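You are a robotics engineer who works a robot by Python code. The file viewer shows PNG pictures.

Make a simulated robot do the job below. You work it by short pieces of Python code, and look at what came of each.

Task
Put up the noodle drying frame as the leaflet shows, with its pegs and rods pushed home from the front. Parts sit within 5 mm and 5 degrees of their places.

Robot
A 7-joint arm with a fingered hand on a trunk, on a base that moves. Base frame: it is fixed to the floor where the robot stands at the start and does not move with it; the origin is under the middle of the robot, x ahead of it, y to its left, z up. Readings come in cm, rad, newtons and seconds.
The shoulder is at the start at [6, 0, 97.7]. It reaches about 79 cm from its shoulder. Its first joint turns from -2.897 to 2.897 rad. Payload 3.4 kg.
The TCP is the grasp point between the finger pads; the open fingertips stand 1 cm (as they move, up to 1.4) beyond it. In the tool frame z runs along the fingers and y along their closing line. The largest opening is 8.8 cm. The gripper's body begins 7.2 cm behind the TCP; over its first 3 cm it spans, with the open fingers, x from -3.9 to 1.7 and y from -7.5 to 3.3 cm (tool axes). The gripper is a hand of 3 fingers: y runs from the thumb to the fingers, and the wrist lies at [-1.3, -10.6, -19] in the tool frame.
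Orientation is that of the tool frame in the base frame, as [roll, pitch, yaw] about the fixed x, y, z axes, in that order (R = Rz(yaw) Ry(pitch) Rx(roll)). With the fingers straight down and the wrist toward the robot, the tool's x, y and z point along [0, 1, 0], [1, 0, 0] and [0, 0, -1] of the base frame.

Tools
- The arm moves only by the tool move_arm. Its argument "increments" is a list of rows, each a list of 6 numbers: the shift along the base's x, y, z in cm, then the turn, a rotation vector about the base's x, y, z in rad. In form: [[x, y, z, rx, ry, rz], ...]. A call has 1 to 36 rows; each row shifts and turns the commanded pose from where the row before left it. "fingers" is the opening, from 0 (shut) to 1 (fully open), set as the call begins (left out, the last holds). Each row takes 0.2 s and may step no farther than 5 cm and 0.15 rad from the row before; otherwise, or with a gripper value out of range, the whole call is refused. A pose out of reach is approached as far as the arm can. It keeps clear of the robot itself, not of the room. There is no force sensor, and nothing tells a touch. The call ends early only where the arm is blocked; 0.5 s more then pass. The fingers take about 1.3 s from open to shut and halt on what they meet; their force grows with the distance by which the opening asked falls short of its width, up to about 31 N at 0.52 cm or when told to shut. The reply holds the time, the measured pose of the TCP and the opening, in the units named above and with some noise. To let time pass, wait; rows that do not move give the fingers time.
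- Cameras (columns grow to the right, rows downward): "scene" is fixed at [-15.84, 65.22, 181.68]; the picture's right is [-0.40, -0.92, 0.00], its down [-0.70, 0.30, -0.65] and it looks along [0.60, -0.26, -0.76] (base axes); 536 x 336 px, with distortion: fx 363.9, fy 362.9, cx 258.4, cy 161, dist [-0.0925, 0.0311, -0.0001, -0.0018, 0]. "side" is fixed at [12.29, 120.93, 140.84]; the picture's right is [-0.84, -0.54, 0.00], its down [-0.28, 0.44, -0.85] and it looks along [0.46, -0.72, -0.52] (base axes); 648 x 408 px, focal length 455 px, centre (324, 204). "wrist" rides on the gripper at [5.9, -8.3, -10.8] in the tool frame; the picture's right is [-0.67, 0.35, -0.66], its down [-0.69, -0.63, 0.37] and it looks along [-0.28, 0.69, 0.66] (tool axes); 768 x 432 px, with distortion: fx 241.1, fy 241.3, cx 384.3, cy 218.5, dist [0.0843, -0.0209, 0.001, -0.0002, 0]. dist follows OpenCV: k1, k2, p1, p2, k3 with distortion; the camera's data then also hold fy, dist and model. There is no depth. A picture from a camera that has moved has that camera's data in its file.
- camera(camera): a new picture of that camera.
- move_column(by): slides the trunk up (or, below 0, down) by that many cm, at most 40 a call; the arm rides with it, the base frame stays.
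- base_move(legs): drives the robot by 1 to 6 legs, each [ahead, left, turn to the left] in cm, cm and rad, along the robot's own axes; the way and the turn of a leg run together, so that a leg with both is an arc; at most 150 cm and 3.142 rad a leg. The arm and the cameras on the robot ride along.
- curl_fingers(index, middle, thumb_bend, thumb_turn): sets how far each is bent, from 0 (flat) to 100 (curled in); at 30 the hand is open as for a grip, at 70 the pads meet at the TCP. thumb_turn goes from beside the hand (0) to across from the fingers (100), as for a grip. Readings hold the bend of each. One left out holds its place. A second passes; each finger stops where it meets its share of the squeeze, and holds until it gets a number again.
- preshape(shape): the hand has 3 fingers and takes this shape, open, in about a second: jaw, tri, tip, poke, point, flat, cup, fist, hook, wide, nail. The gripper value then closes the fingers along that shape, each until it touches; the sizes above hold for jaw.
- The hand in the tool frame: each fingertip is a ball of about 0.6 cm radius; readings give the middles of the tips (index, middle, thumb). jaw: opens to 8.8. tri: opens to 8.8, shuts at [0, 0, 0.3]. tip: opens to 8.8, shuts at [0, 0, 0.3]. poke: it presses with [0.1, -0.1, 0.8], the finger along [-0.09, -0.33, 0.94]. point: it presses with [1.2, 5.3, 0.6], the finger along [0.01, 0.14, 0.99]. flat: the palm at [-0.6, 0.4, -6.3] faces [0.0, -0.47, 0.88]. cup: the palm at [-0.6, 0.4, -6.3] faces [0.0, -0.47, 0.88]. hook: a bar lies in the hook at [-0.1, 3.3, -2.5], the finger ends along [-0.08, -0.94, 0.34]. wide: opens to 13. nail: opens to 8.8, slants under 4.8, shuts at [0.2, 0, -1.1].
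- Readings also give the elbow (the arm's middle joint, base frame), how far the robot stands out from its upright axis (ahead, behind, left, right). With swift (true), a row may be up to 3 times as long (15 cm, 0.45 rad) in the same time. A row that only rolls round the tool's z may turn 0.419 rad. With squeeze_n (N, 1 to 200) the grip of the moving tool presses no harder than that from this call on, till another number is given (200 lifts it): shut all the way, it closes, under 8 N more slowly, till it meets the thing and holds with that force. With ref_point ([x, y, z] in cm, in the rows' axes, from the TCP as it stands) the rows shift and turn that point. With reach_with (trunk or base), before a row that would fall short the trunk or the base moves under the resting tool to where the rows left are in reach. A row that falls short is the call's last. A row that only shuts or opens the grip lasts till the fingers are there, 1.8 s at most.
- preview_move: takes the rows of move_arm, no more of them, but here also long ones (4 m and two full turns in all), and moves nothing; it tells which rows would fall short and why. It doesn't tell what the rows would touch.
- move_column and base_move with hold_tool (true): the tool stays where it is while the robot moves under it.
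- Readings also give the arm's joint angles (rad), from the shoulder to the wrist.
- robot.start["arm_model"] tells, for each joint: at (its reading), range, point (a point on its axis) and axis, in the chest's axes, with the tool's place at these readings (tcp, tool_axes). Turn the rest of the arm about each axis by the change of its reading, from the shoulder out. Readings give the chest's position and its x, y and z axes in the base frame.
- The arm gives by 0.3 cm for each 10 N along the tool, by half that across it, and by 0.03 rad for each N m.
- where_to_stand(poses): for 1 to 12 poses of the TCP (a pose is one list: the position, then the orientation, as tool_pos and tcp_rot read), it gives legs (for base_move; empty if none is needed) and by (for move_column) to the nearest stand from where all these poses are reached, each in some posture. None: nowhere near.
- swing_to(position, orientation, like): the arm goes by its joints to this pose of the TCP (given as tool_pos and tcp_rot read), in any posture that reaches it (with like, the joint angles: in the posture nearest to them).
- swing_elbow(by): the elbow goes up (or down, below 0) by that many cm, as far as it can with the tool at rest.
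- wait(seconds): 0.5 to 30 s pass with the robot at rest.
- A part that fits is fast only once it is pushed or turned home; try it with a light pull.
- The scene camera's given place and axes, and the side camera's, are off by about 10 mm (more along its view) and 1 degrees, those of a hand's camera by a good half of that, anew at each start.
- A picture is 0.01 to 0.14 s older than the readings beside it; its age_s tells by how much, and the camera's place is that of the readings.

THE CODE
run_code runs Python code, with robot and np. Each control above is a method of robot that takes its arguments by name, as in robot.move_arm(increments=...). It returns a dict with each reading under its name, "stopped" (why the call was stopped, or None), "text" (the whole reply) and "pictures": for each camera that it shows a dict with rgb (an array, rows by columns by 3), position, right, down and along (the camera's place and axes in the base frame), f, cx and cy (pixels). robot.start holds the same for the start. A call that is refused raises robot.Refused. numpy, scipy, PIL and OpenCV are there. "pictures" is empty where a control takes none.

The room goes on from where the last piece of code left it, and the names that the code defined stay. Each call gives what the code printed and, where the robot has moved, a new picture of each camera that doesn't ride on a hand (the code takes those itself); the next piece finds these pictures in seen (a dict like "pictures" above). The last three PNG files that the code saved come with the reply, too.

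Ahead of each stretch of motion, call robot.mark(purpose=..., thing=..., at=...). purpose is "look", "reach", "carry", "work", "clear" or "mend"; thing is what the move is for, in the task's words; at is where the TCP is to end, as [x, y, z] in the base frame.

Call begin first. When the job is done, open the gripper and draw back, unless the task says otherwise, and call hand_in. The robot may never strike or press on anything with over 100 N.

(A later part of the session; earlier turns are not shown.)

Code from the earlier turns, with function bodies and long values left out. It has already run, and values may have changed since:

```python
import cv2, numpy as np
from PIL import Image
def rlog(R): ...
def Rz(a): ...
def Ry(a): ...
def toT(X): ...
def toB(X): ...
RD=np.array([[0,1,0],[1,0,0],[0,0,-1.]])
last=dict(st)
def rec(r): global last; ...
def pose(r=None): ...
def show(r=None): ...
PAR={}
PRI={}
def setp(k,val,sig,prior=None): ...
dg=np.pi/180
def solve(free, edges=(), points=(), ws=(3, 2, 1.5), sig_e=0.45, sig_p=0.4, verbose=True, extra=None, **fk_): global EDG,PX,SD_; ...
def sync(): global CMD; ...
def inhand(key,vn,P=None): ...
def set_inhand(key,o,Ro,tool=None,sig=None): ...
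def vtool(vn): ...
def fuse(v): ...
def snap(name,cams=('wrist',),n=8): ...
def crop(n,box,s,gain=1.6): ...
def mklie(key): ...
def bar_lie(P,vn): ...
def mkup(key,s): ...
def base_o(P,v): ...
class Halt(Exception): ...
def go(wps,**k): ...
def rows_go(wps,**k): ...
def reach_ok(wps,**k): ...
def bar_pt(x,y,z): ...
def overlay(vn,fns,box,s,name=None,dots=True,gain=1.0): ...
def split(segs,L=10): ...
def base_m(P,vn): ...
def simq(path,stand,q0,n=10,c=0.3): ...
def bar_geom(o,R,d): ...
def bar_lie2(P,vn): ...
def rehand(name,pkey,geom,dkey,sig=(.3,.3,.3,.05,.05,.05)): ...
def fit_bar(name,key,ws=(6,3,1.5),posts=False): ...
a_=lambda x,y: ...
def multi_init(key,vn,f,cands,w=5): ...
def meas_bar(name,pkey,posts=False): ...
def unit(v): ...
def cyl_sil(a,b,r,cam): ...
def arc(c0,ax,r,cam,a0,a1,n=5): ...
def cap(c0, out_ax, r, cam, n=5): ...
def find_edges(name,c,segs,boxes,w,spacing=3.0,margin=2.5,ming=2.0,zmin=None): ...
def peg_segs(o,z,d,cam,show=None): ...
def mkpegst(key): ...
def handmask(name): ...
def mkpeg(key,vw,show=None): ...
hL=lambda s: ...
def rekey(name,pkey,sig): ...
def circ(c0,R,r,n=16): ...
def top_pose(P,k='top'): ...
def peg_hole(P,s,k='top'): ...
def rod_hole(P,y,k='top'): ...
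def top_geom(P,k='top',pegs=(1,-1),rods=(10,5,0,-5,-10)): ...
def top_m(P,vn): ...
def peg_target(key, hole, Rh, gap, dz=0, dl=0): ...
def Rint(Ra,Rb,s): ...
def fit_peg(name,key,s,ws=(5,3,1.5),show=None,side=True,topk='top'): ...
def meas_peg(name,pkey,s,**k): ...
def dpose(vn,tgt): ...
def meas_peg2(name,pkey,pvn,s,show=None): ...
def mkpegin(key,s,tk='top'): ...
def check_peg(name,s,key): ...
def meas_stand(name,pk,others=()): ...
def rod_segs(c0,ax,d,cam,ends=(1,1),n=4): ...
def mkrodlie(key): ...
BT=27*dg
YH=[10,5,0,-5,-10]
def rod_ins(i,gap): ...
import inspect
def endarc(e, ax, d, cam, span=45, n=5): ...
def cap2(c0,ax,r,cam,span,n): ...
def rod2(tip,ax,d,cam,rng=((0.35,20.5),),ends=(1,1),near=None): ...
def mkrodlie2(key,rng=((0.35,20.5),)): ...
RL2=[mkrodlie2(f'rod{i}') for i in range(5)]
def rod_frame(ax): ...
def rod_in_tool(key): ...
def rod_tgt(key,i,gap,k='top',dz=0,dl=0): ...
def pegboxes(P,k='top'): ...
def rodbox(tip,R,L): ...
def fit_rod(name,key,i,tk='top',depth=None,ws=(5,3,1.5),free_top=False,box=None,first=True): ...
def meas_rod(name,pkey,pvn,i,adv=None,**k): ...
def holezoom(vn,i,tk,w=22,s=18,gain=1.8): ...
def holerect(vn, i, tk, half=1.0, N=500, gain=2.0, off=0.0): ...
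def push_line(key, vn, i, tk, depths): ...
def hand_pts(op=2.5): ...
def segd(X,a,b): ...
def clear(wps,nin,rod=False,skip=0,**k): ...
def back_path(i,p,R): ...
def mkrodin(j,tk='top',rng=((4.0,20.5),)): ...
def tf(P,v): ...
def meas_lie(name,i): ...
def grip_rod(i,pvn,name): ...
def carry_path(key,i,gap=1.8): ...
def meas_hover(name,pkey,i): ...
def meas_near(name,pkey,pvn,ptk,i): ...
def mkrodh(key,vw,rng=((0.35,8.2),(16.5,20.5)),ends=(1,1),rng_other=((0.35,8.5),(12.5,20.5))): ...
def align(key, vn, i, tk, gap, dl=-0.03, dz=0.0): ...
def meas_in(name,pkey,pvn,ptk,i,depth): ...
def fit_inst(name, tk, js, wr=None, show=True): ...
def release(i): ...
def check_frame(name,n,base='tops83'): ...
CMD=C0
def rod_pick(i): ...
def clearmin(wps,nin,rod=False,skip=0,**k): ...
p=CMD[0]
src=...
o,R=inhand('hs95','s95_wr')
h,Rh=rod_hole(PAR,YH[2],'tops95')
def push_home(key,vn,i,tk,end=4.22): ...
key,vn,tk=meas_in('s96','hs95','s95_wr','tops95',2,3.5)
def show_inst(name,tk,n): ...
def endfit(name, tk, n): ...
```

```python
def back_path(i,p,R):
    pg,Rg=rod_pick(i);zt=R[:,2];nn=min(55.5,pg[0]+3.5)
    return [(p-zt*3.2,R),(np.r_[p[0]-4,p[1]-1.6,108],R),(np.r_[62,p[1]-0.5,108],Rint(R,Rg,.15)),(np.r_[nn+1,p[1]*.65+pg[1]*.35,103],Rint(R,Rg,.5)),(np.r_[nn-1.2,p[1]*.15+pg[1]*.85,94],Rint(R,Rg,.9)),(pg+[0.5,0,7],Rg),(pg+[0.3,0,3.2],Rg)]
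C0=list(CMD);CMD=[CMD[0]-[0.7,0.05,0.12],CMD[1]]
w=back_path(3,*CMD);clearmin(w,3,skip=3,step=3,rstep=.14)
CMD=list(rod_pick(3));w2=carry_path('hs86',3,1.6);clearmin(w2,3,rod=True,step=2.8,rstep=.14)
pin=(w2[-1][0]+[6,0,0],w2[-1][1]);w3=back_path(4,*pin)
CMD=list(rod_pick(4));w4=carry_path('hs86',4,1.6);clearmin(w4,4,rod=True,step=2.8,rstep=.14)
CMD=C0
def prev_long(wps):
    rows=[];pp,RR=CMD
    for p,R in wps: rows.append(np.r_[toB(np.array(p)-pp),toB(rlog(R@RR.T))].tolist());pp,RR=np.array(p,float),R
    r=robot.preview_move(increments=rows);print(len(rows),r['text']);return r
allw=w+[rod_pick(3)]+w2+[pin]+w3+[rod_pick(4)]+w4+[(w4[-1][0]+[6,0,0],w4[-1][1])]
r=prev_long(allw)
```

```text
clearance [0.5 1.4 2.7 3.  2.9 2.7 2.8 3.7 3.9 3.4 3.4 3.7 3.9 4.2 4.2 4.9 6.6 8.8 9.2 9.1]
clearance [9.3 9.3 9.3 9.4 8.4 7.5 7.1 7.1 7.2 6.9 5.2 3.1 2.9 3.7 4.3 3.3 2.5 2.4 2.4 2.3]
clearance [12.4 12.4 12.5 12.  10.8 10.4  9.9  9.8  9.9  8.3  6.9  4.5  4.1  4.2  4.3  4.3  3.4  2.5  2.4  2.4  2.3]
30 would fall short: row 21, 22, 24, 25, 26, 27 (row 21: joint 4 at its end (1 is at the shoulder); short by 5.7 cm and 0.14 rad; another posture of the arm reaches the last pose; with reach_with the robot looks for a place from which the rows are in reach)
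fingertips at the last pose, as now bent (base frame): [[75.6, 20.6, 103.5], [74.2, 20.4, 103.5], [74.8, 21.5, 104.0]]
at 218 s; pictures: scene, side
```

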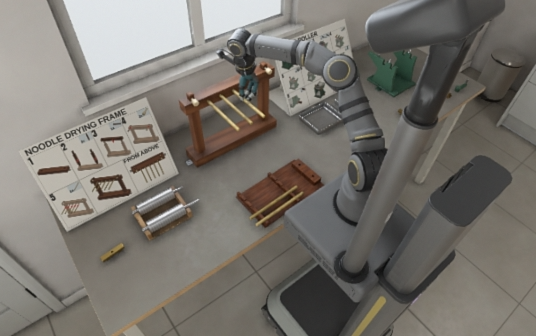

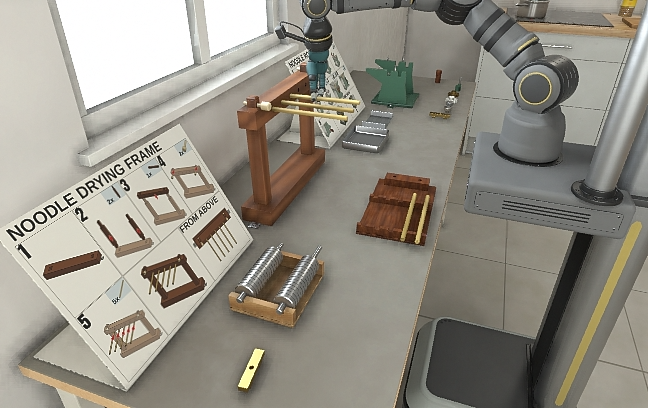

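```python
st2=np.array([15.8,8.28,111.7])
_=simq([w[1],w[2],w[3],w[4],w[5],w[6],rod_pick(3),w2[1],w2[2],w2[3],pin]+w3[2:]+[rod_pick(4),w4[0],w4[1],w4[2],w4[3],(w4[-1][0]+[6,0,0],w4[-1][1])],st2,last['joint angles'],c=0.1)
```

```text
[ 73.28  11.95 108.  ] q [-2.71 -1.01 -1.89  0.95 -1.1   1.76  1.91] err 0.00 elbow [ 43.79   1.69 124.73]
   [ 62.    13.05 108.  ] q [-2.24 -0.61 -1.75  1.67 -0.78  1.46  1.85] err 0.00 elbow [ 34.1   -1.9  132.71]
   [ 55.62  15.98 103.  ] q [-2.03 -0.43 -1.61  2.04 -0.67  1.11  1.42] err 0.00 elbow [ 29.77  -0.2  135.36]
   [53.42 19.43 94.  ] q [-2.27 -0.7  -1.79  2.19 -1.06  0.91  1.22] err 0.00 elbow [ 35.64  -2.98 131.16]
   [51.62 20.47 87.7 ] q [-2.38 -0.9  -1.92  2.25 -1.38  0.88  1.32] err 0.00 elbow [ 39.49  -4.09 126.91]
   [51.42 20.47 83.9 ] q [-2.43 -1.04 -2.01  2.24 -1.57  0.89  1.42] err 0.00 elbow [ 41.49  -4.6  123.71]
   [51.12 20.47 80.7 ] q [-2.47 -1.14 -2.08  2.22 -1.71  0.89  1.49] err 0.00 elbow [ 42.79  -4.77 121.02]
   [52.62 18.06 89.  ] q [-2.29 -0.86 -1.88  2.26 -1.33  0.93  1.63] err 0.00 elbow [ 37.76  -5.07 127.97]
   [54.12 10.84 98.  ] q [-1.89 -0.39 -1.68  2.22 -0.7   0.98  1.88] err 0.00 elbow [ 28.37  -0.53 135.66]
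   [ 56.62   8.23 103.  ] q [-1.85 -0.29 -1.69  2.05 -0.52  1.13  1.96] err 0.00 elbow [ 27.32   1.39 136.53]
   [ 77.83   8.43 104.03] q [-2.82 -1.17 -1.94  0.65 -1.22  1.72  1.84] err 0.00 elbow [ 46.12   3.45 120.71]
   [ 62.     7.93 108.  ] q [-2.05 -0.58 -1.71  1.72 -0.76  1.4   1.81] err 0.00 elbow [ 31.68  -3.26 133.27]
   [ 52.44  12.6  103.  ] q [-1.3  -0.21 -1.09  2.21 -0.41  0.97  1.2 ] err 0.00 elbow [ 23.77   3.45 137.51]
   [50.24 18.55 94.  ] q [-0.98  0.14 -0.67  2.33  0.02  0.54  0.42] err 0.00 elbow [ 27.15  12.09 137.15]
   [48.44 20.33 87.67] q [-0.77  0.32 -0.38  2.37  0.17  0.31  0.21] err 0.00 elbow [ 30.87  15.02 135.43]
   [48.24 20.33 83.87] q [-0.64  0.46 -0.24  2.36  0.22  0.18  0.17] err 0.00 elbow [ 33.98  16.14 133.62]
   [47.94 20.33 80.67] q [-0.57  0.58 -0.16  2.33  0.24  0.08  0.16] err 0.00 elbow [ 36.57  16.82 131.7 ]
   [47.94 20.33 83.67] q [-0.64  0.46 -0.23  2.37  0.2   0.17  0.19] err 0.00 elbow [ 34.05  16.11 133.59]
   [49.44 16.95 89.  ] q [-0.83  0.28 -0.55  2.4   0.09  0.37  0.58] err 0.00 elbow [ 29.92  14.18 135.99]
   [50.94  6.81 98.  ] q [-0.71 -0.07 -0.74  2.35 -0.3   0.8   1.43] err 0.00 elbow [ 23.94   6.83 137.88]
   [ 53.44   3.23 103.  ] q [-0.49 -0.06 -0.61  2.17 -0.25  1.01  1.58] err 0.00 elbow [ 23.84   6.92 137.89]
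   [ 77.83   3.43 104.04] q [-0.1   1.01 -0.5   0.63  0.25  1.52  1.39] err 0.00 elbow [ 45.63   8.77 122.92]
at 218 s; pictures: none, as the robot has not moved
```

```python
release(2)
p,R=CMD
go([(p-R[:,2]*4.0,R)],step=2)
snap('s97',('side','scene'))
if pose()[0][2]<107.2: raise Halt('not high enough')
robot.mark(purpose='reach',thing='fourth rod',at=toB(rod_pick(3)[0]).tolist())
r=rec(robot.base_move(legs=[[-4.5,0,0]]));sync();show();print(r['text'][:200])
stand=np.r_[toT([*last['robot x, y, heading'][:2],0])[:2],last['chest position'][2]]
w=back_path(3,*CMD)[2:];w[0]=(np.r_[62,13,108],w[0][1])
clearmin(w,3,step=3,rstep=.14)
C0=list(CMD);CMD=list(rod_pick(3));w2=carry_path('hs86',3,1.6);pin=(w2[-1][0]+[6,0,0],w2[-1][1]);w3=back_path(4,*pin)
CMD=list(rod_pick(4));w4=carry_path('hs86',4,1.6);CMD=C0
r=prev_long(w+[rod_pick(3)]+w2+[pin]+w3+[rod_pick(4)]+w4+[(w4[-1][0]+[6,0,0],w4[-1][1])])
```

```text
stopped None t 219.4 T pos [ 77.34  13.68 104.22] rv vs RD [ 18.08  22.63 -83.09] grip 0.29 q [-2.677, -0.887, -2.082, 1.18, -0.906, 1.56, 1.97] base [21.78  8.27] 0.237 chest z 111.78
   meas-cmd [ 0.06  0.13 -0.07] [-0.46 -0.1   0.13]
stopped None t 221.1 T pos [ 77.35  13.66 104.22] rv vs RD [ 18.08  22.63 -83.09] grip 2.52 q [-2.676, -0.887, -2.082, 1.18, -0.906, 1.56, 1.97] base [21.77  8.28] 0.237 chest z 111.78
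   meas-cmd [ 0.07  0.11 -0.07] [-0.46 -0.1   0.13]
stopped None t 222.1 T pos [ 77.41  11.98 107.84] rv vs RD [ 18.08  22.63 -83.09] grip 2.58 q [-2.662, -0.857, -2.063, 1.094, -0.894, 1.641, 1.895] base [21.77  8.28] 0.237 chest z 111.78
   meas-cmd [-0.15  0.22 -0.01] [-0.46 -0.1   0.13]
stopped None t 223.4 T pos [ 72.96  11.85 107.72] rv vs RD [ 18.08  22.63 -83.09] grip 2.59 q [-2.663, -0.857, -2.065, 1.094, -0.894, 1.642, 1.895] base [16.84  8.6 ] 0.235 chest z 111.83
time_s: 223.4
tool_pos: [68.42, 27.96, 107.72]
tcp_rot: [-2.681, 0.029, 0.326]
grip_width: 2.59
shape: jaw
bend: [60.0, 59.0, 58.0, 100.0]
fingertips: [[0.52, 1.83, 0.24], [-0.88, 1.86, 0.33], [0.0, -
clearance [3.  2.9 2.7 2.7 3.4 4.  3.9 3.9 3.8 3.8 4.2 4.3 4.8 6.5 8.8 9.2 9.1]
28 every row is in reach
fingertips at the last pose, as now bent (base frame): [[75.8, 19.5, 103.0], [74.4, 19.2, 103.0], [74.5, 22.5, 104.8]]
at 223 s; pictures: scene, side
```

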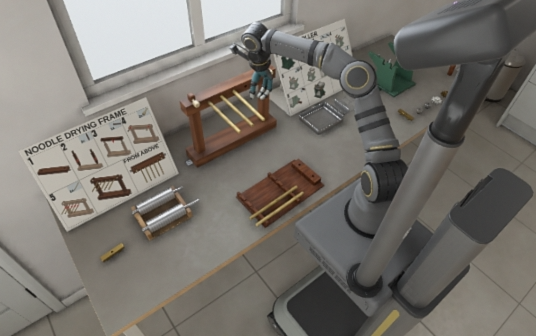

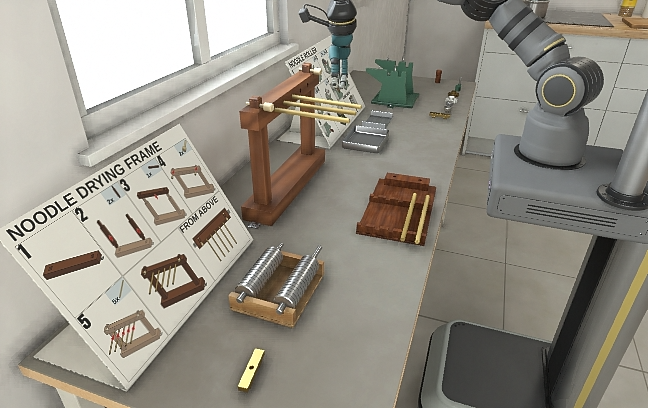

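```python
reach_ok(w,step=3,rstep=.14)
go(w,step=3,rstep=.14)
exec(inspect.getsource(meas_lie).replace("np.array([.1,.1,.1,.002,.002,.002])","np.array([.25,.25,.12,.002,.002,.004])"))
vn=meas_lie('s98',3)
```

```text
17 rows; every row is in reach
stopped None t 227.3 T pos [51.39 20.65 83.92] rv vs RD [-0.89 27.07  2.48] grip 2.59 q [-2.508, -0.869, -2.115, 2.285, -1.484, 0.731, 1.45] base [16.84  8.6 ] 0.235 chest z 111.91
   meas-cmd [-0.03  0.18  0.02] [-0.29  0.06 -0.07]
s98_wr:rod3 n74 0.19; s98_wr:rod4 n172 0.17; s98_si:rod3 n34 0.19; s98_si:rod4 n38 0.21; s98_sc:rod3 n46 0.25; s98_sc:rod4 n46 0.14
rod3 [51.01 20.37 80.65  0.05] +- [0.01 0.03 0.02 0.  ]
rod4 [47.79 20.23 80.63  0.04] +- [0.01 0.03 0.02 0.  ]
vd_s98_wr [-0.02 -0.    0.1   0.04 -0.02  0.11] +- [0.01 0.03 0.02 0.11 0.11 0.09]
rod centre in tool [-0.25  1.21  3.11]
at 227 s; pictures: scene, side, a.png
```

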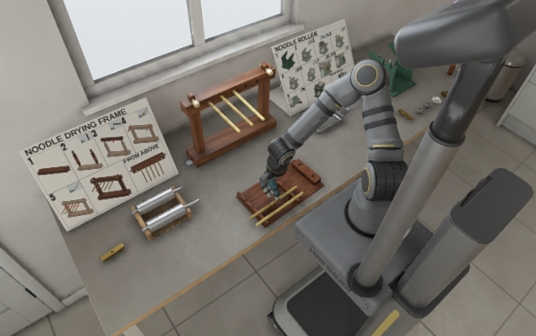

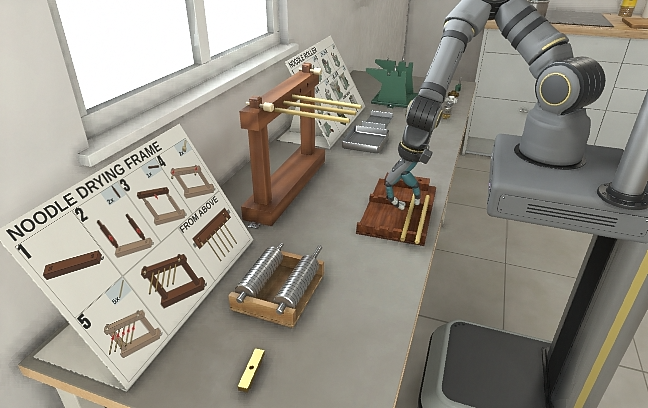

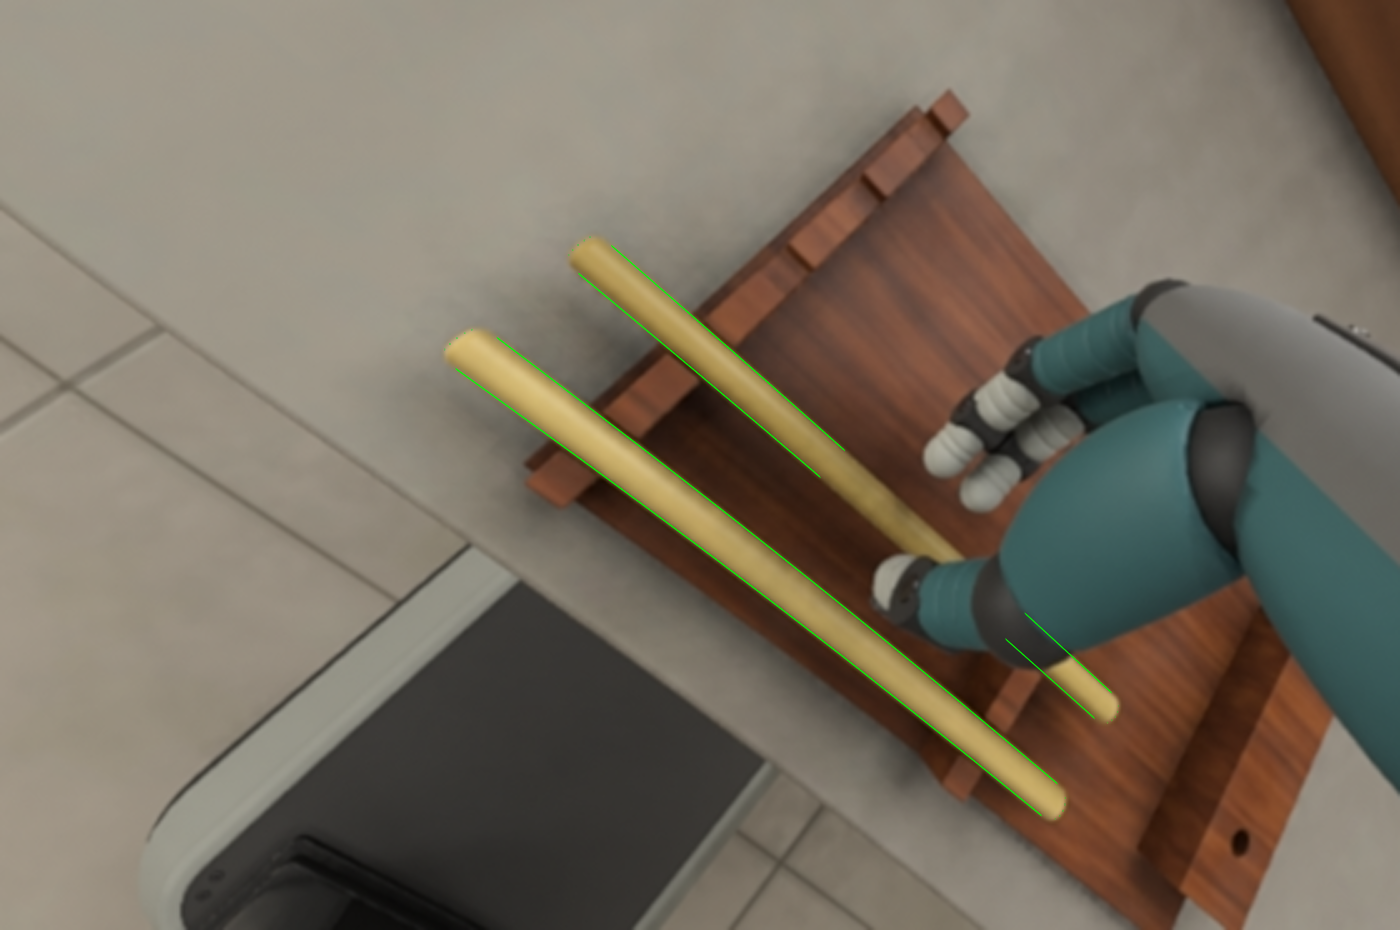

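```python
def rod_pick(i):
    x=PAR[f'rod{i}'];R=Rz(x[3])@Ry(BT)@RD;return x[:3]-R@[-0.1,-0.1,0.16],R
def grip_rod(i,pvn,name,sq=7):
    tg=dpose(pvn,rod_pick(i));go([tg],step=1.0)
    rows_go([CMD],fingers=0.0,squeeze_n=sq)
    snap(name,('wrist','side','scene'));vn=name+'_wr';key='h'+name
    PRI['vd_'+vn]=(PAR['vd_'+pvn].copy(),np.array([.08,.08,.08,.002,.002,.002]));PAR['vd_'+vn]=PAR['vd_'+pvn].copy()
    if i<4: solve(['vd_'+vn],edges=[(vn,RL2[j]) for j in range(i+1,5)],ws=(5,3,1.5),margin=1.0,spacing=3,verbose=False)
    x=PAR[f'rod{i}'];ax=Rz(x[3])@np.array([0,1.,0])
    set_inhand(key,x[:3]+ax*PAR['d_rod2'][1]/2,rod_frame(ax),vtool(vn),np.array([.15,.3,.3,1e-4,.03,.03]))
    f=mkrodh(key,vn)
    solve([key],edges=[(vn,f),(name+'_si',f),(name+'_sc',f)],ws=(5,3,1.5),margin=1.0,spacing=2,verbose=2)
    rod_in_tool(key);print(last['fingertips'],last['bend'])
    overlay(vn,[f],(180,100,520,400),3,'a.png',dots=False,gain=1.2)
    return key
key=grip_rod(3,'s98_wr','s99')
PAR['top']=PAR['tops94'].copy()
w=carry_path(key,3,1.6);clearmin(w,3,rod=True,step=2.8,rstep=.14);reach_ok(w+[(w[-1][0]+[6.0,0,0],None)],step=2.8,rstep=.14)
```

```text
stopped None t 229.1 T pos [51.07 20.33 80.83] rv vs RD [-0.54 26.79  2.51] grip 2.59 q [-2.482, -1.037, -2.138, 2.272, -1.691, 0.798, 1.539] base [16.84  8.6 ] 0.235 chest z 111.72
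   meas-cmd [-0.18  0.03  0.16] [-0.15 -0.17 -0.21]
stopped None t 230.8 T pos [51.17 20.34 80.74] rv vs RD [-0.54 26.79  2.51] grip 0.52 q [-2.485, -1.038, -2.14, 2.271, -1.693, 0.798, 1.543] base [16.84  8.6 ] 0.235 chest z 111.72
   meas-cmd [-0.08  0.03  0.07] [-0.15 -0.17 -0.21]
s99_wr:hs99 n86 0.22; s99_si:hs99 n37 0.59; s99_sc:hs99 n48 0.30
hs99 [10.31 -0.27  0.26  0.    0.13  0.01] +- [0.02 0.03 0.04 0.01 0.13 0.1 ]
tip in tool [10.31 -0.27  0.26] axis [ 1. -0.  0.] at the pinch [-0.1  -0.23  0.24]
[[0.43, 0.69, 0.41], [-0.86, 0.9, 0.27], [0.08, -1.17, 0.31]] [67.0, 68.0, 66.0, 100.0]
clearance [9.2 9.2 9.3 9.4 8.4 7.5 7.1 7.1 7.1 7.  5.3 3.3 3.1 3.8 4.5 3.6 2.6 2.6 2.5 2.5]
22 rows; every row is in reach
at 231 s; pictures: scene, side, a.png
```

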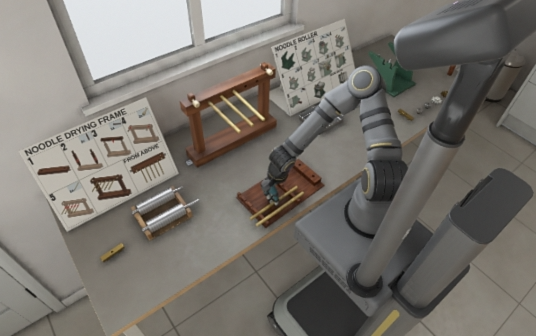

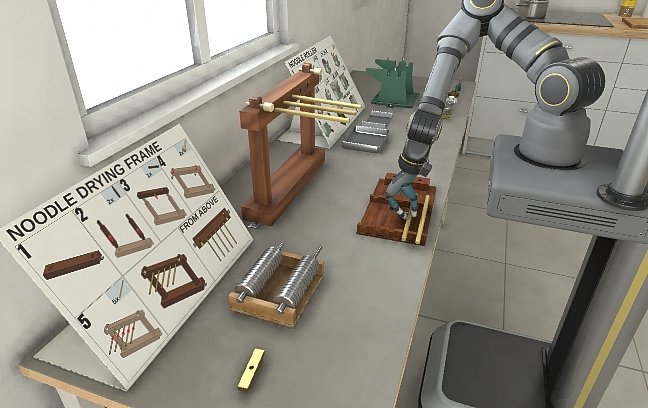

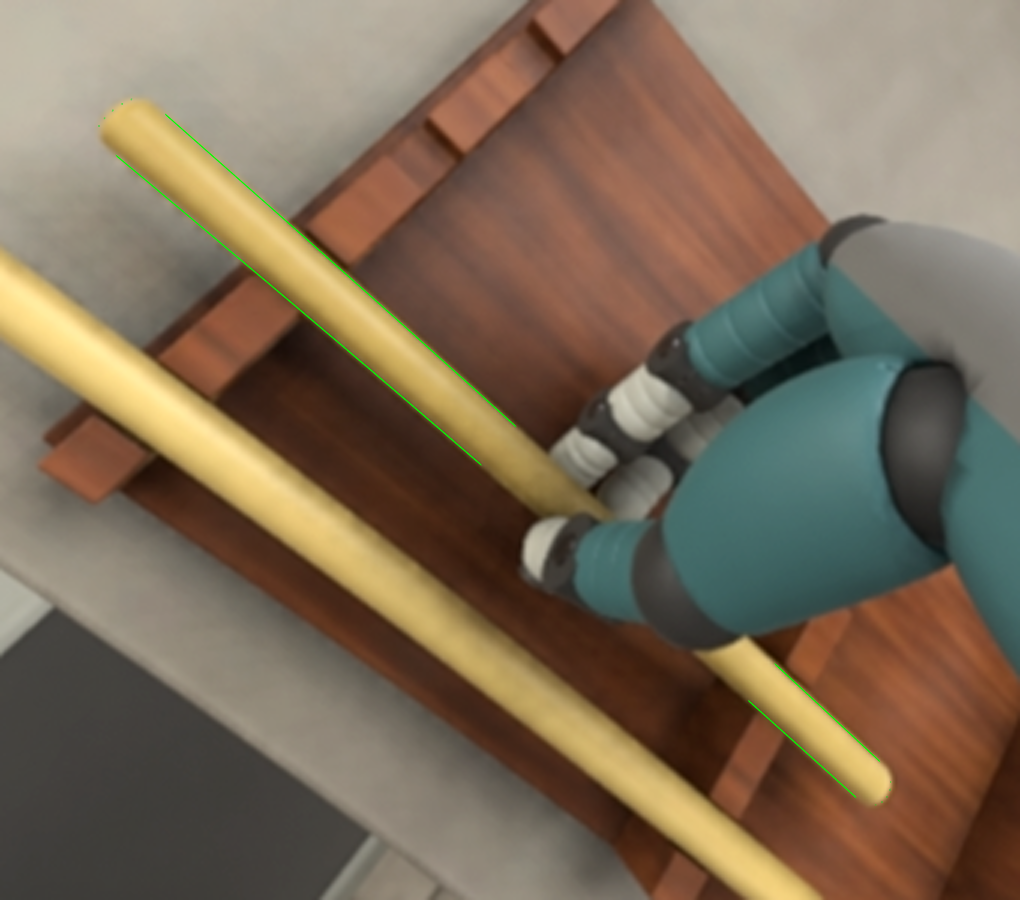

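```python
robot.mark(purpose='carry',thing='fourth rod',at=toB(w[-1][0]+[5.0,0,0]).tolist())
go(w,step=2.8,rstep=.14)
key,vn,tk=meas_hover('s100','hs99',3);print(last['fingertips'],last['bend'])
```

```text
stopped None t 235.3 T pos [ 71.37   8.46 104.24] rv vs RD [ 21.24  21.07 -88.39] grip 0.6 q [-2.452, -0.853, -1.983, 1.335, -0.93, 1.508, 2.032] base [16.84  8.6 ] 0.235 chest z 111.76
   meas-cmd [-0.28  0.17  0.15] [-0.04  0.09  0.05]
s100_wr:rodv n90 0.15; s100_wr:topv n101 0.11; s100_si:rodv n68 0.19; s100_sc:rodv n47 0.23; s100_si:topv n154 0.13; s100_sc:topv n148 0.21
hs100 [10.34 -0.22  0.27 -0.   -0.24 -0.21] +- [0.02 0.03 0.04 0.01 0.13 0.09]
rw_hs100 [-0.01 -0.03  0.    0.   -0.03] +- [0.   0.   0.01 0.   0.01]
vd_s100_wr [ 0.21 -0.15 -0.06  0.08 -0.2   0.02] +- [0.02 0.03 0.03 0.1  0.09 0.06]
tops100 [ 0.13 -0.2  -0.04 -0.08 -0.23 -0.02] +- [0.02 0.03 0.02 0.06 0.09 0.06]
tip-hole [-1.64 -0.04  0.11] axis-hole axis (deg) [ 0.36 -0.12] hole [ 83.57   8.59 104.01]
tip in tool [10.34 -0.22  0.27] axis [ 1.   -0.01  0.01] at the pinch [-0.1  -0.14  0.2 ]
[[0.62, 0.65, 0.43], [-0.88, 0.83, 0.19], [0.01, -1.18, 0.19]] [69.0, 69.0, 66.0, 100.0]
at 235 s; pictures: scene, side, a.png
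```

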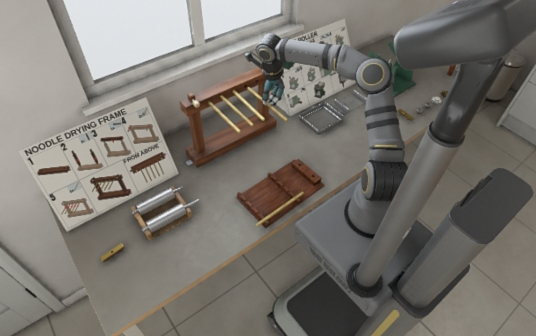

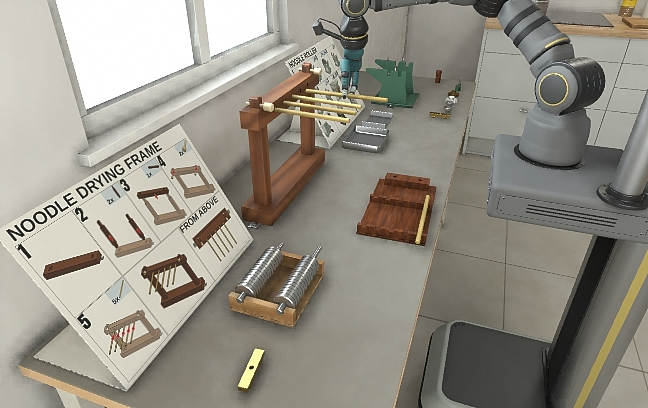

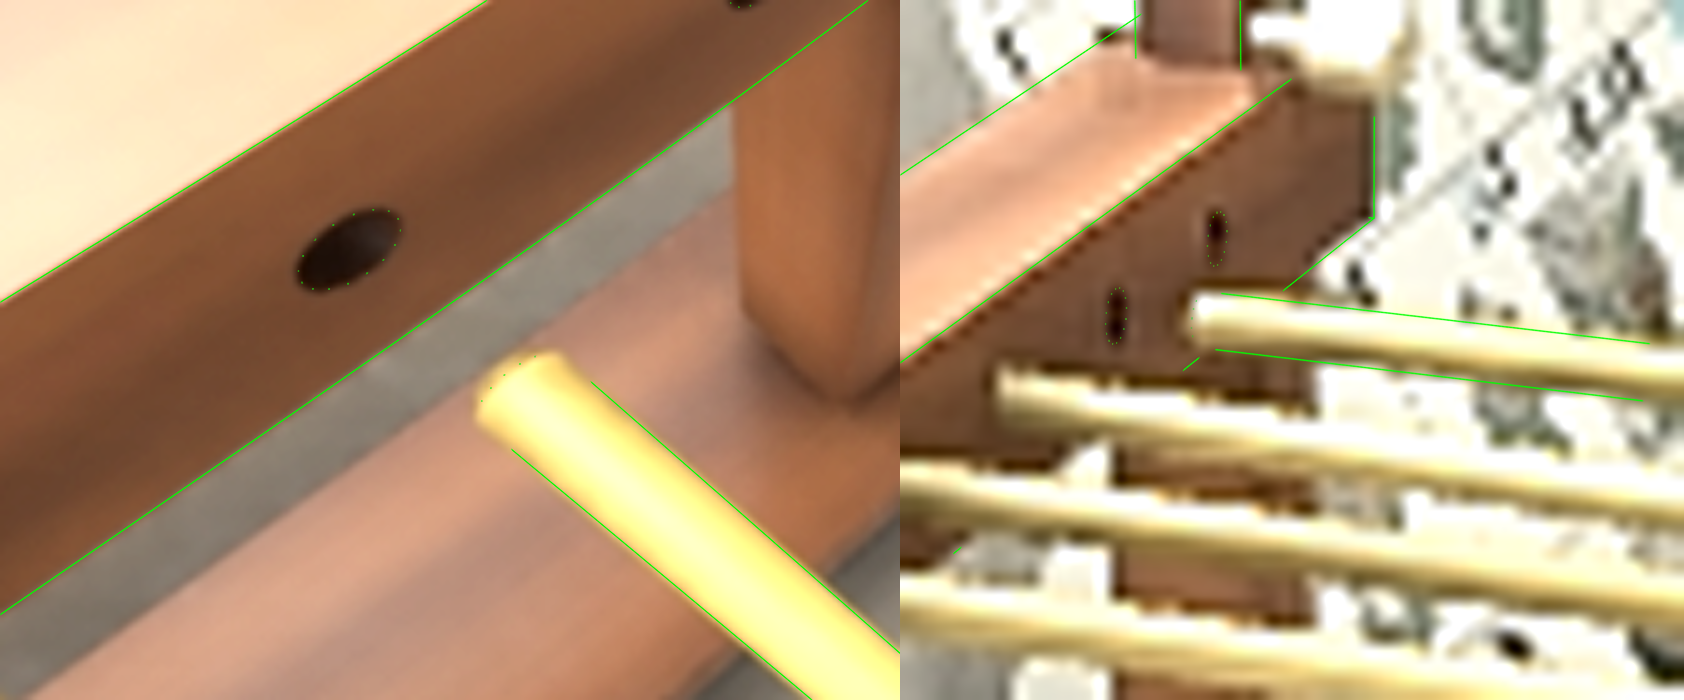

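```python
tg=align('hs100','s100_wr',3,'tops100',0.35,dz=0.06);print(tg[0]-CMD[0],np.degrees(rlog(tg[1]@CMD[1].T)))
p0,R0c=CMD
rows_go([(p0+(tg[0]-p0)*s,Rint(R0c,tg[1],min(1,s*1.3))) for s in(0.45,0.8,1.0)])
key,vn,tk=meas_near('s101','hs100','s100_wr','tops100',3)
```

```text
[ 1.29  0.07 -0.07] [ 0.   -0.12 -0.36]
stopped None t 236.3 T pos [ 72.86   8.33 104.16] rv vs RD [ 21.34  20.97 -88.42] grip 0.6 q [-2.508, -0.892, -2.007, 1.244, -0.949, 1.531, 2.009] base [16.84  8.6 ] 0.235 chest z 111.76
   meas-cmd [-0.08 -0.03  0.14] [-0.04  0.09  0.36]
s101_wr:rodv n90 0.20; s101_wr:topv n108 0.10; s101_si:rodv n64 0.14; s101_sc:rodv n44 0.17; s101_si:topv n146 0.14; s101_sc:topv n123 0.23
hs101 [10.34 -0.2   0.27 -0.    0.02  0.07] +- [0.01 0.02 0.03 0.01 0.11 0.08]
rw_hs101 [-0.01 -0.03 -0.    0.   -0.03] +- [0.   0.   0.01 0.   0.01]
vd_s101_wr [ 0.22 -0.15 -0.03  0.08 -0.13  0.03] +- [0.02 0.03 0.02 0.08 0.06 0.05]
tops101 [ 0.13 -0.22 -0.04 -0.09 -0.27 -0.06] +- [0.02 0.03 0.02 0.06 0.08 0.05]
tip-hole [-0.25 -0.08  0.06] axis-hole axis (deg) [ 0.26 -0.13] hole [ 83.56   8.57 104.02]
tip in tool [10.34 -0.2   0.27] axis [ 1.   -0.01  0.01] at the pinch [-0.1  -0.14  0.21]
[[0.62, 0.65, 0.43], [-0.91, 0.79, 0.29], [0.01, -1.18, 0.19]]
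at 236 s; pictures: scene, side, a.png, b.png
```

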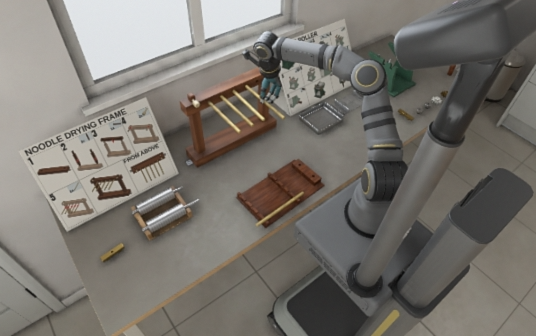

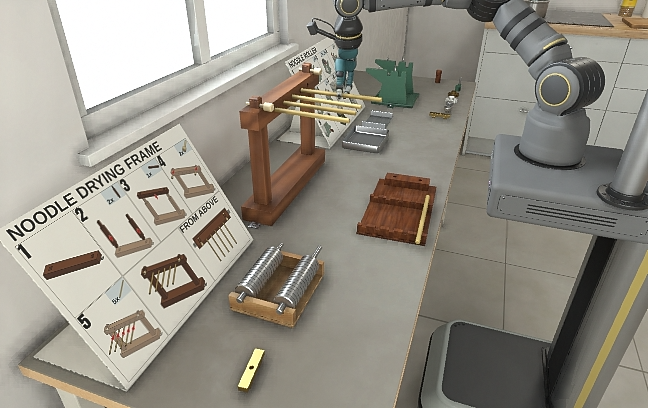

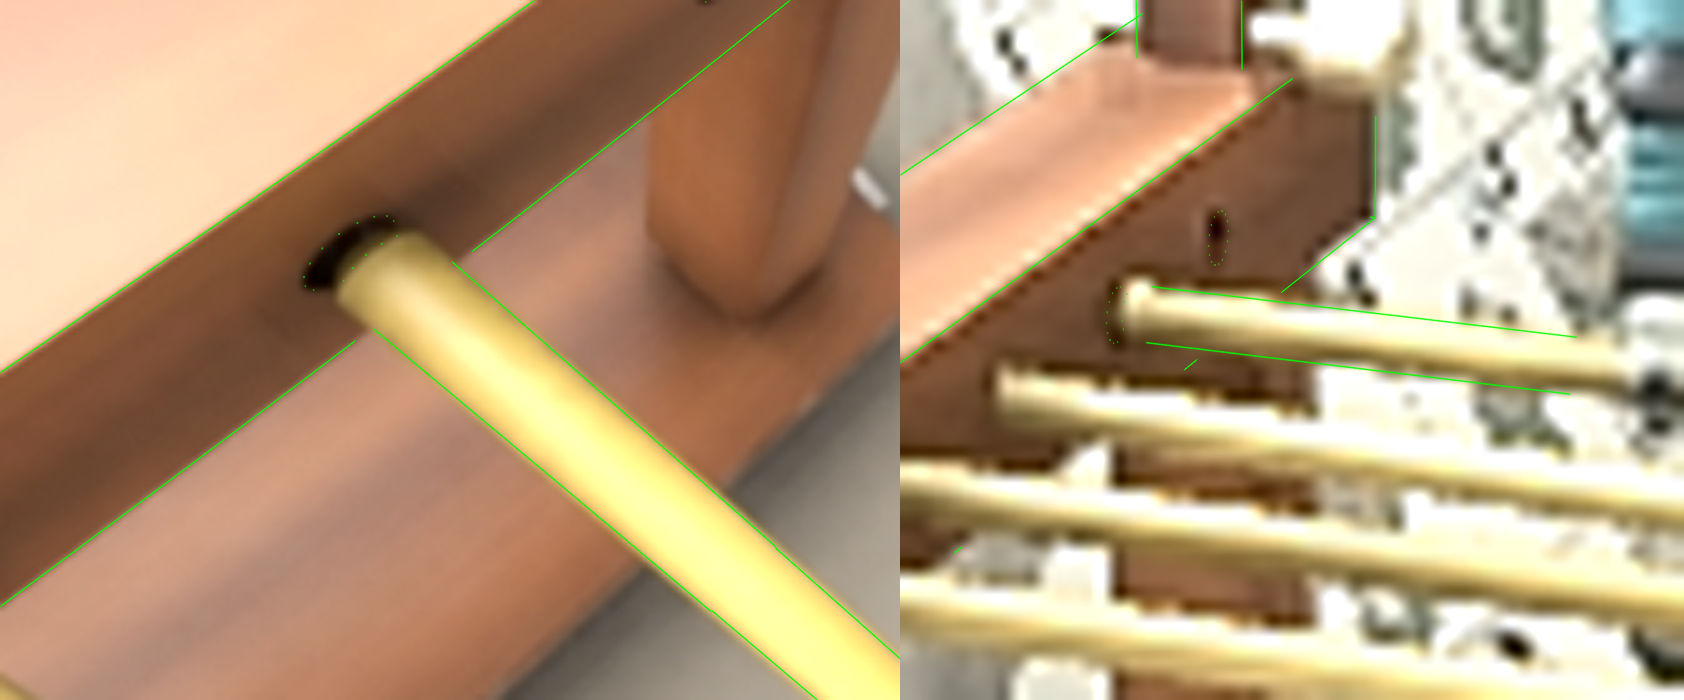

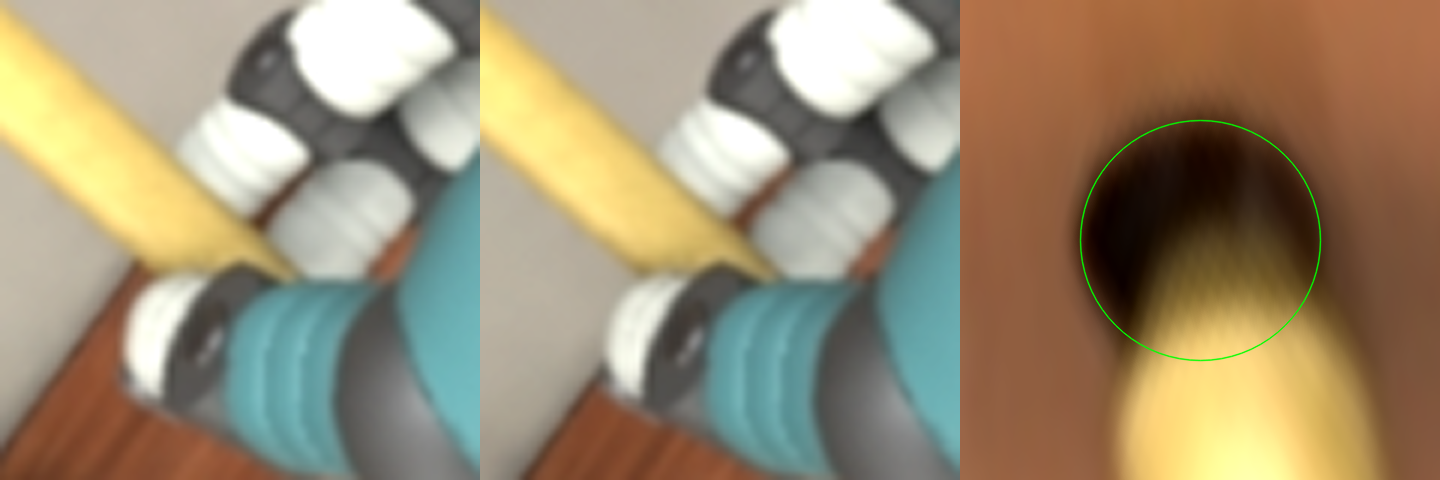

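```python
robot.mark(purpose='work',thing='fourth rod',at=toB(CMD[0]+[4.4,0,0]).tolist())
p=CMD[0]
rows_go([(p+d,None) for d in([0.15,0.07,-0.03],[0.33,0.08,-0.04],[0.58,0.08,-0.04],[0.85,0.08,-0.04])])
key,vn,tk=meas_in('s102','hs101','s101_wr','tops101',3,0.6)
Image.fromarray(np.hstack([crop(v,(335,225,415,305),6,1.3) for v in('s101_wr',vn)]+[holerect(vn,3,tk,N=480)])).save('b.png')
```

```text
stopped None t 237.6 T pos [ 73.48   8.51 104.07] rv vs RD [ 21.32  20.85 -88.95] grip 0.58 q [-2.541, -0.916, -2.021, 1.196, -0.96, 1.543, 2.005] base [16.84  8.6 ] 0.235 chest z 111.76
   meas-cmd [-0.31  0.07  0.09] [-0.15  0.15 -0.16]
s102_wr:rodv n85 0.11; s102_wr:topv n100 0.08; s102_si:rodv n47 0.16; s102_sc:rodv n39 0.20; s102_si:topv n140 0.16; s102_sc:topv n114 0.20
hs102 [10.31  0.02  0.13 -0.    0.7   1.16] +- [0.04 0.03 0.03 0.01 0.13 0.1 ]
rw_hs102 [-0.01 -0.03  0.   -0.   -0.03] +- [0.   0.   0.01 0.   0.01]
vd_s102_wr [ 0.19 -0.14 -0.02  0.08 -0.12  0.02] +- [0.02 0.03 0.02 0.05 0.05 0.04]
tops102 [ 0.58 -0.2  -0.01 -0.1   0.94  0.05] +- [0.02 0.03 0.02 0.06 0.07 0.05]
tip-hole [-0.07 -0.33 -0.13] axis-hole axis (deg) [-1.69  1.19] hole [ 84.06   8.58 104.09]
tip in tool [10.31  0.02  0.13] axis [ 1.    0.01 -0.01] at the pinch [-0.1  -0.12  0.19]
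hole moved [0.51 0.01 0.07] [[0.5, 0.84, 0.43], [-1.0, 0.86, 0.24], [0.01, -1.0, 0.2]]
at 238 s; pictures: scene, side, a.png, b.png
```

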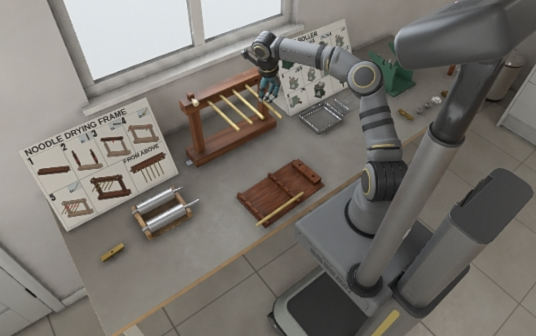

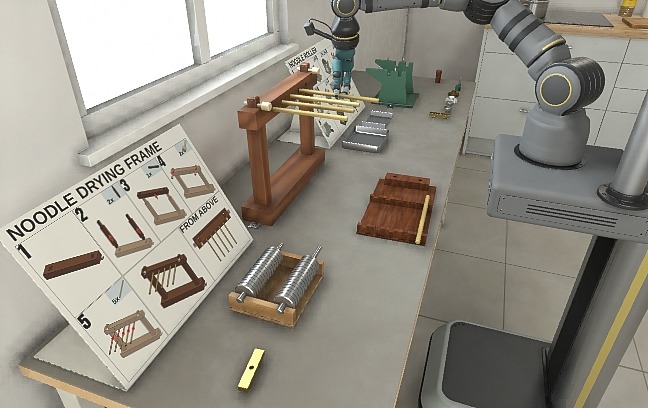

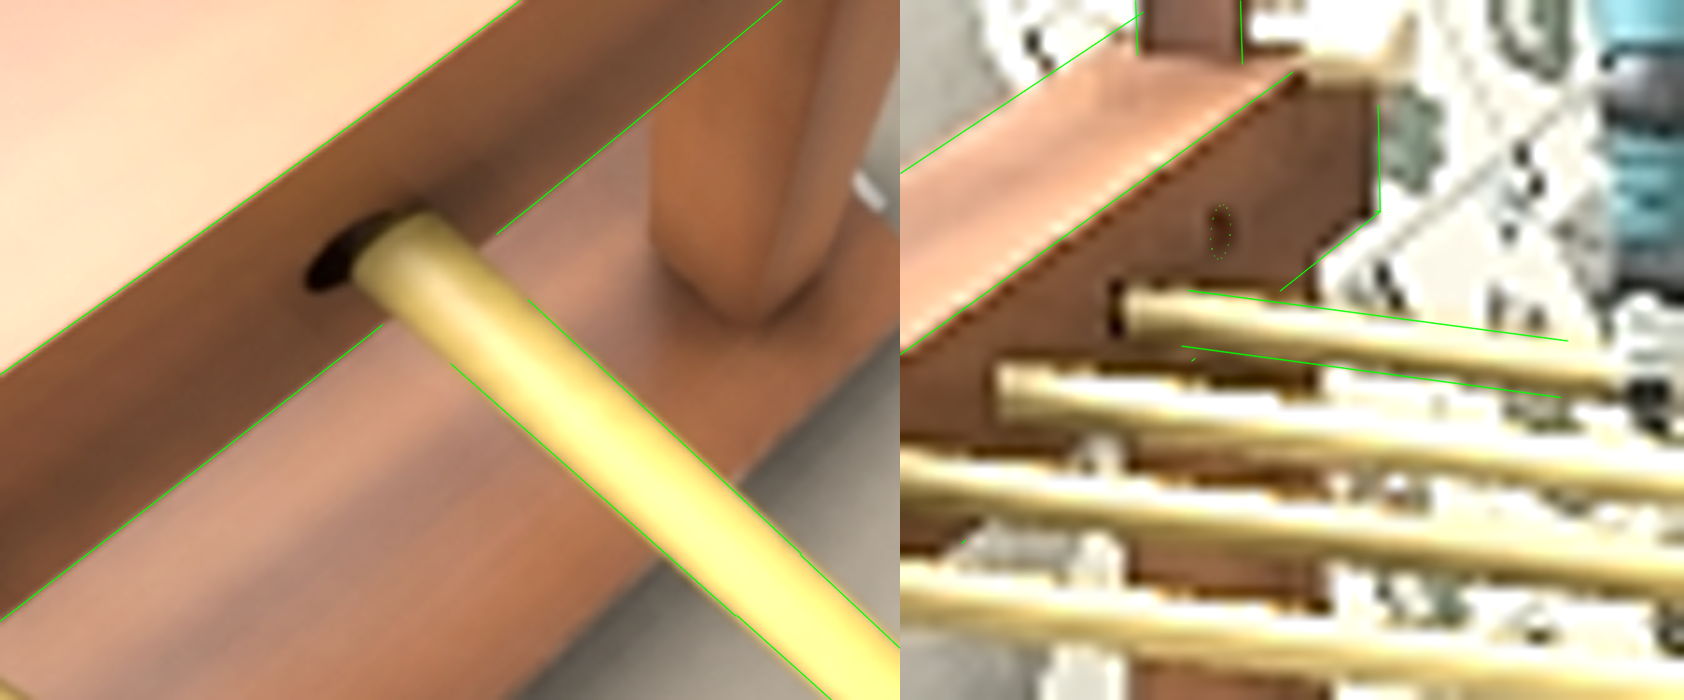

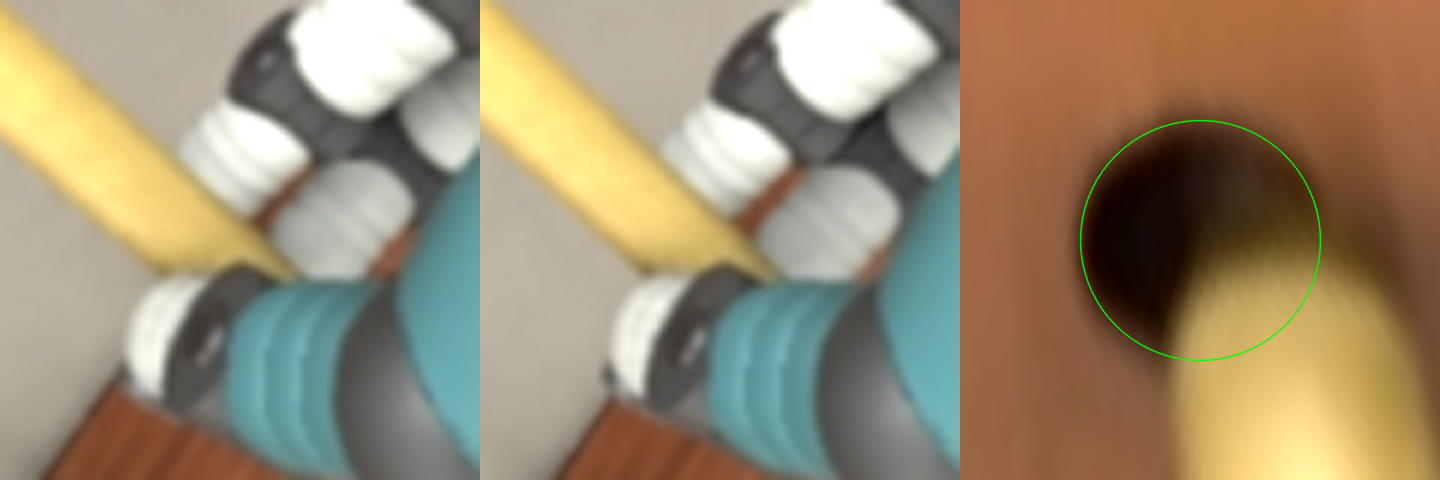

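```python
robot.mark(purpose='mend',thing='fourth rod',at=toB(CMD[0]+[0,0.03,0.1]).tolist())
p,R=CMD
rows_go([(p+np.array([-0.12,0.03,0.12])*min(1,2*s),Rz(1.9*dg*s)@R) for s in(0.35,0.7,1.0,1.0)])
key,vn,tk=meas_in('s103','hs102','s102_wr','tops102',3,0.6)
Image.fromarray(np.hstack([crop(v,(335,225,415,305),6,1.3) for v in('s102_wr',vn)]+[holerect(vn,3,tk,N=480)])).save('b.png')
```

```text
stopped None t 238.5 T pos [ 73.36   8.43 104.19] rv vs RD [ 21.03  21.15 -87.13] grip 0.55 q [-2.534, -0.913, -2.014, 1.203, -0.965, 1.539, 1.974] base [16.84  8.6 ] 0.235 chest z 111.76
   meas-cmd [-0.31 -0.03  0.09] [-0.04  0.09 -0.22]
s103_wr:rodv n77 0.21; s103_wr:topv n99 0.21; s103_si:rodv n51 0.21; s103_sc:rodv n39 0.20; s103_si:topv n139 0.15; s103_sc:topv n114 0.22
hs103 [10.33  0.28  0.09  0.    0.15  1.38] +- [0.04 0.03 0.03 0.01 0.13 0.1 ]
rw_hs103 [-0.01 -0.03  0.04  0.   -0.03] +- [0.   0.01 0.01 0.   0.01]
vd_s103_wr [ 0.23 -0.16  0.01  0.08 -0.13 -0.05] +- [0.02 0.03 0.02 0.05 0.05 0.04]
tops103 [ 0.51 -0.16 -0.01 -0.07  1.02  0.01] +- [0.02 0.03 0.02 0.06 0.08 0.05]
tip-hole [-0.05 -0.33 -0.11] axis-hole axis (deg) [-1.08  0.79] hole [ 84.     8.62 104.09]
tip in tool [10.33  0.28  0.09] axis [ 1.    0.04 -0.01] at the pinch [-0.1  -0.11  0.18]
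hole moved [-0.06  0.04  0.01] [[0.5, 0.84, 0.43], [-1.0, 0.86, 0.24], [0.01, -1.0, 0.2]]
at 239 s; pictures: scene, side, a.png, b.png
```

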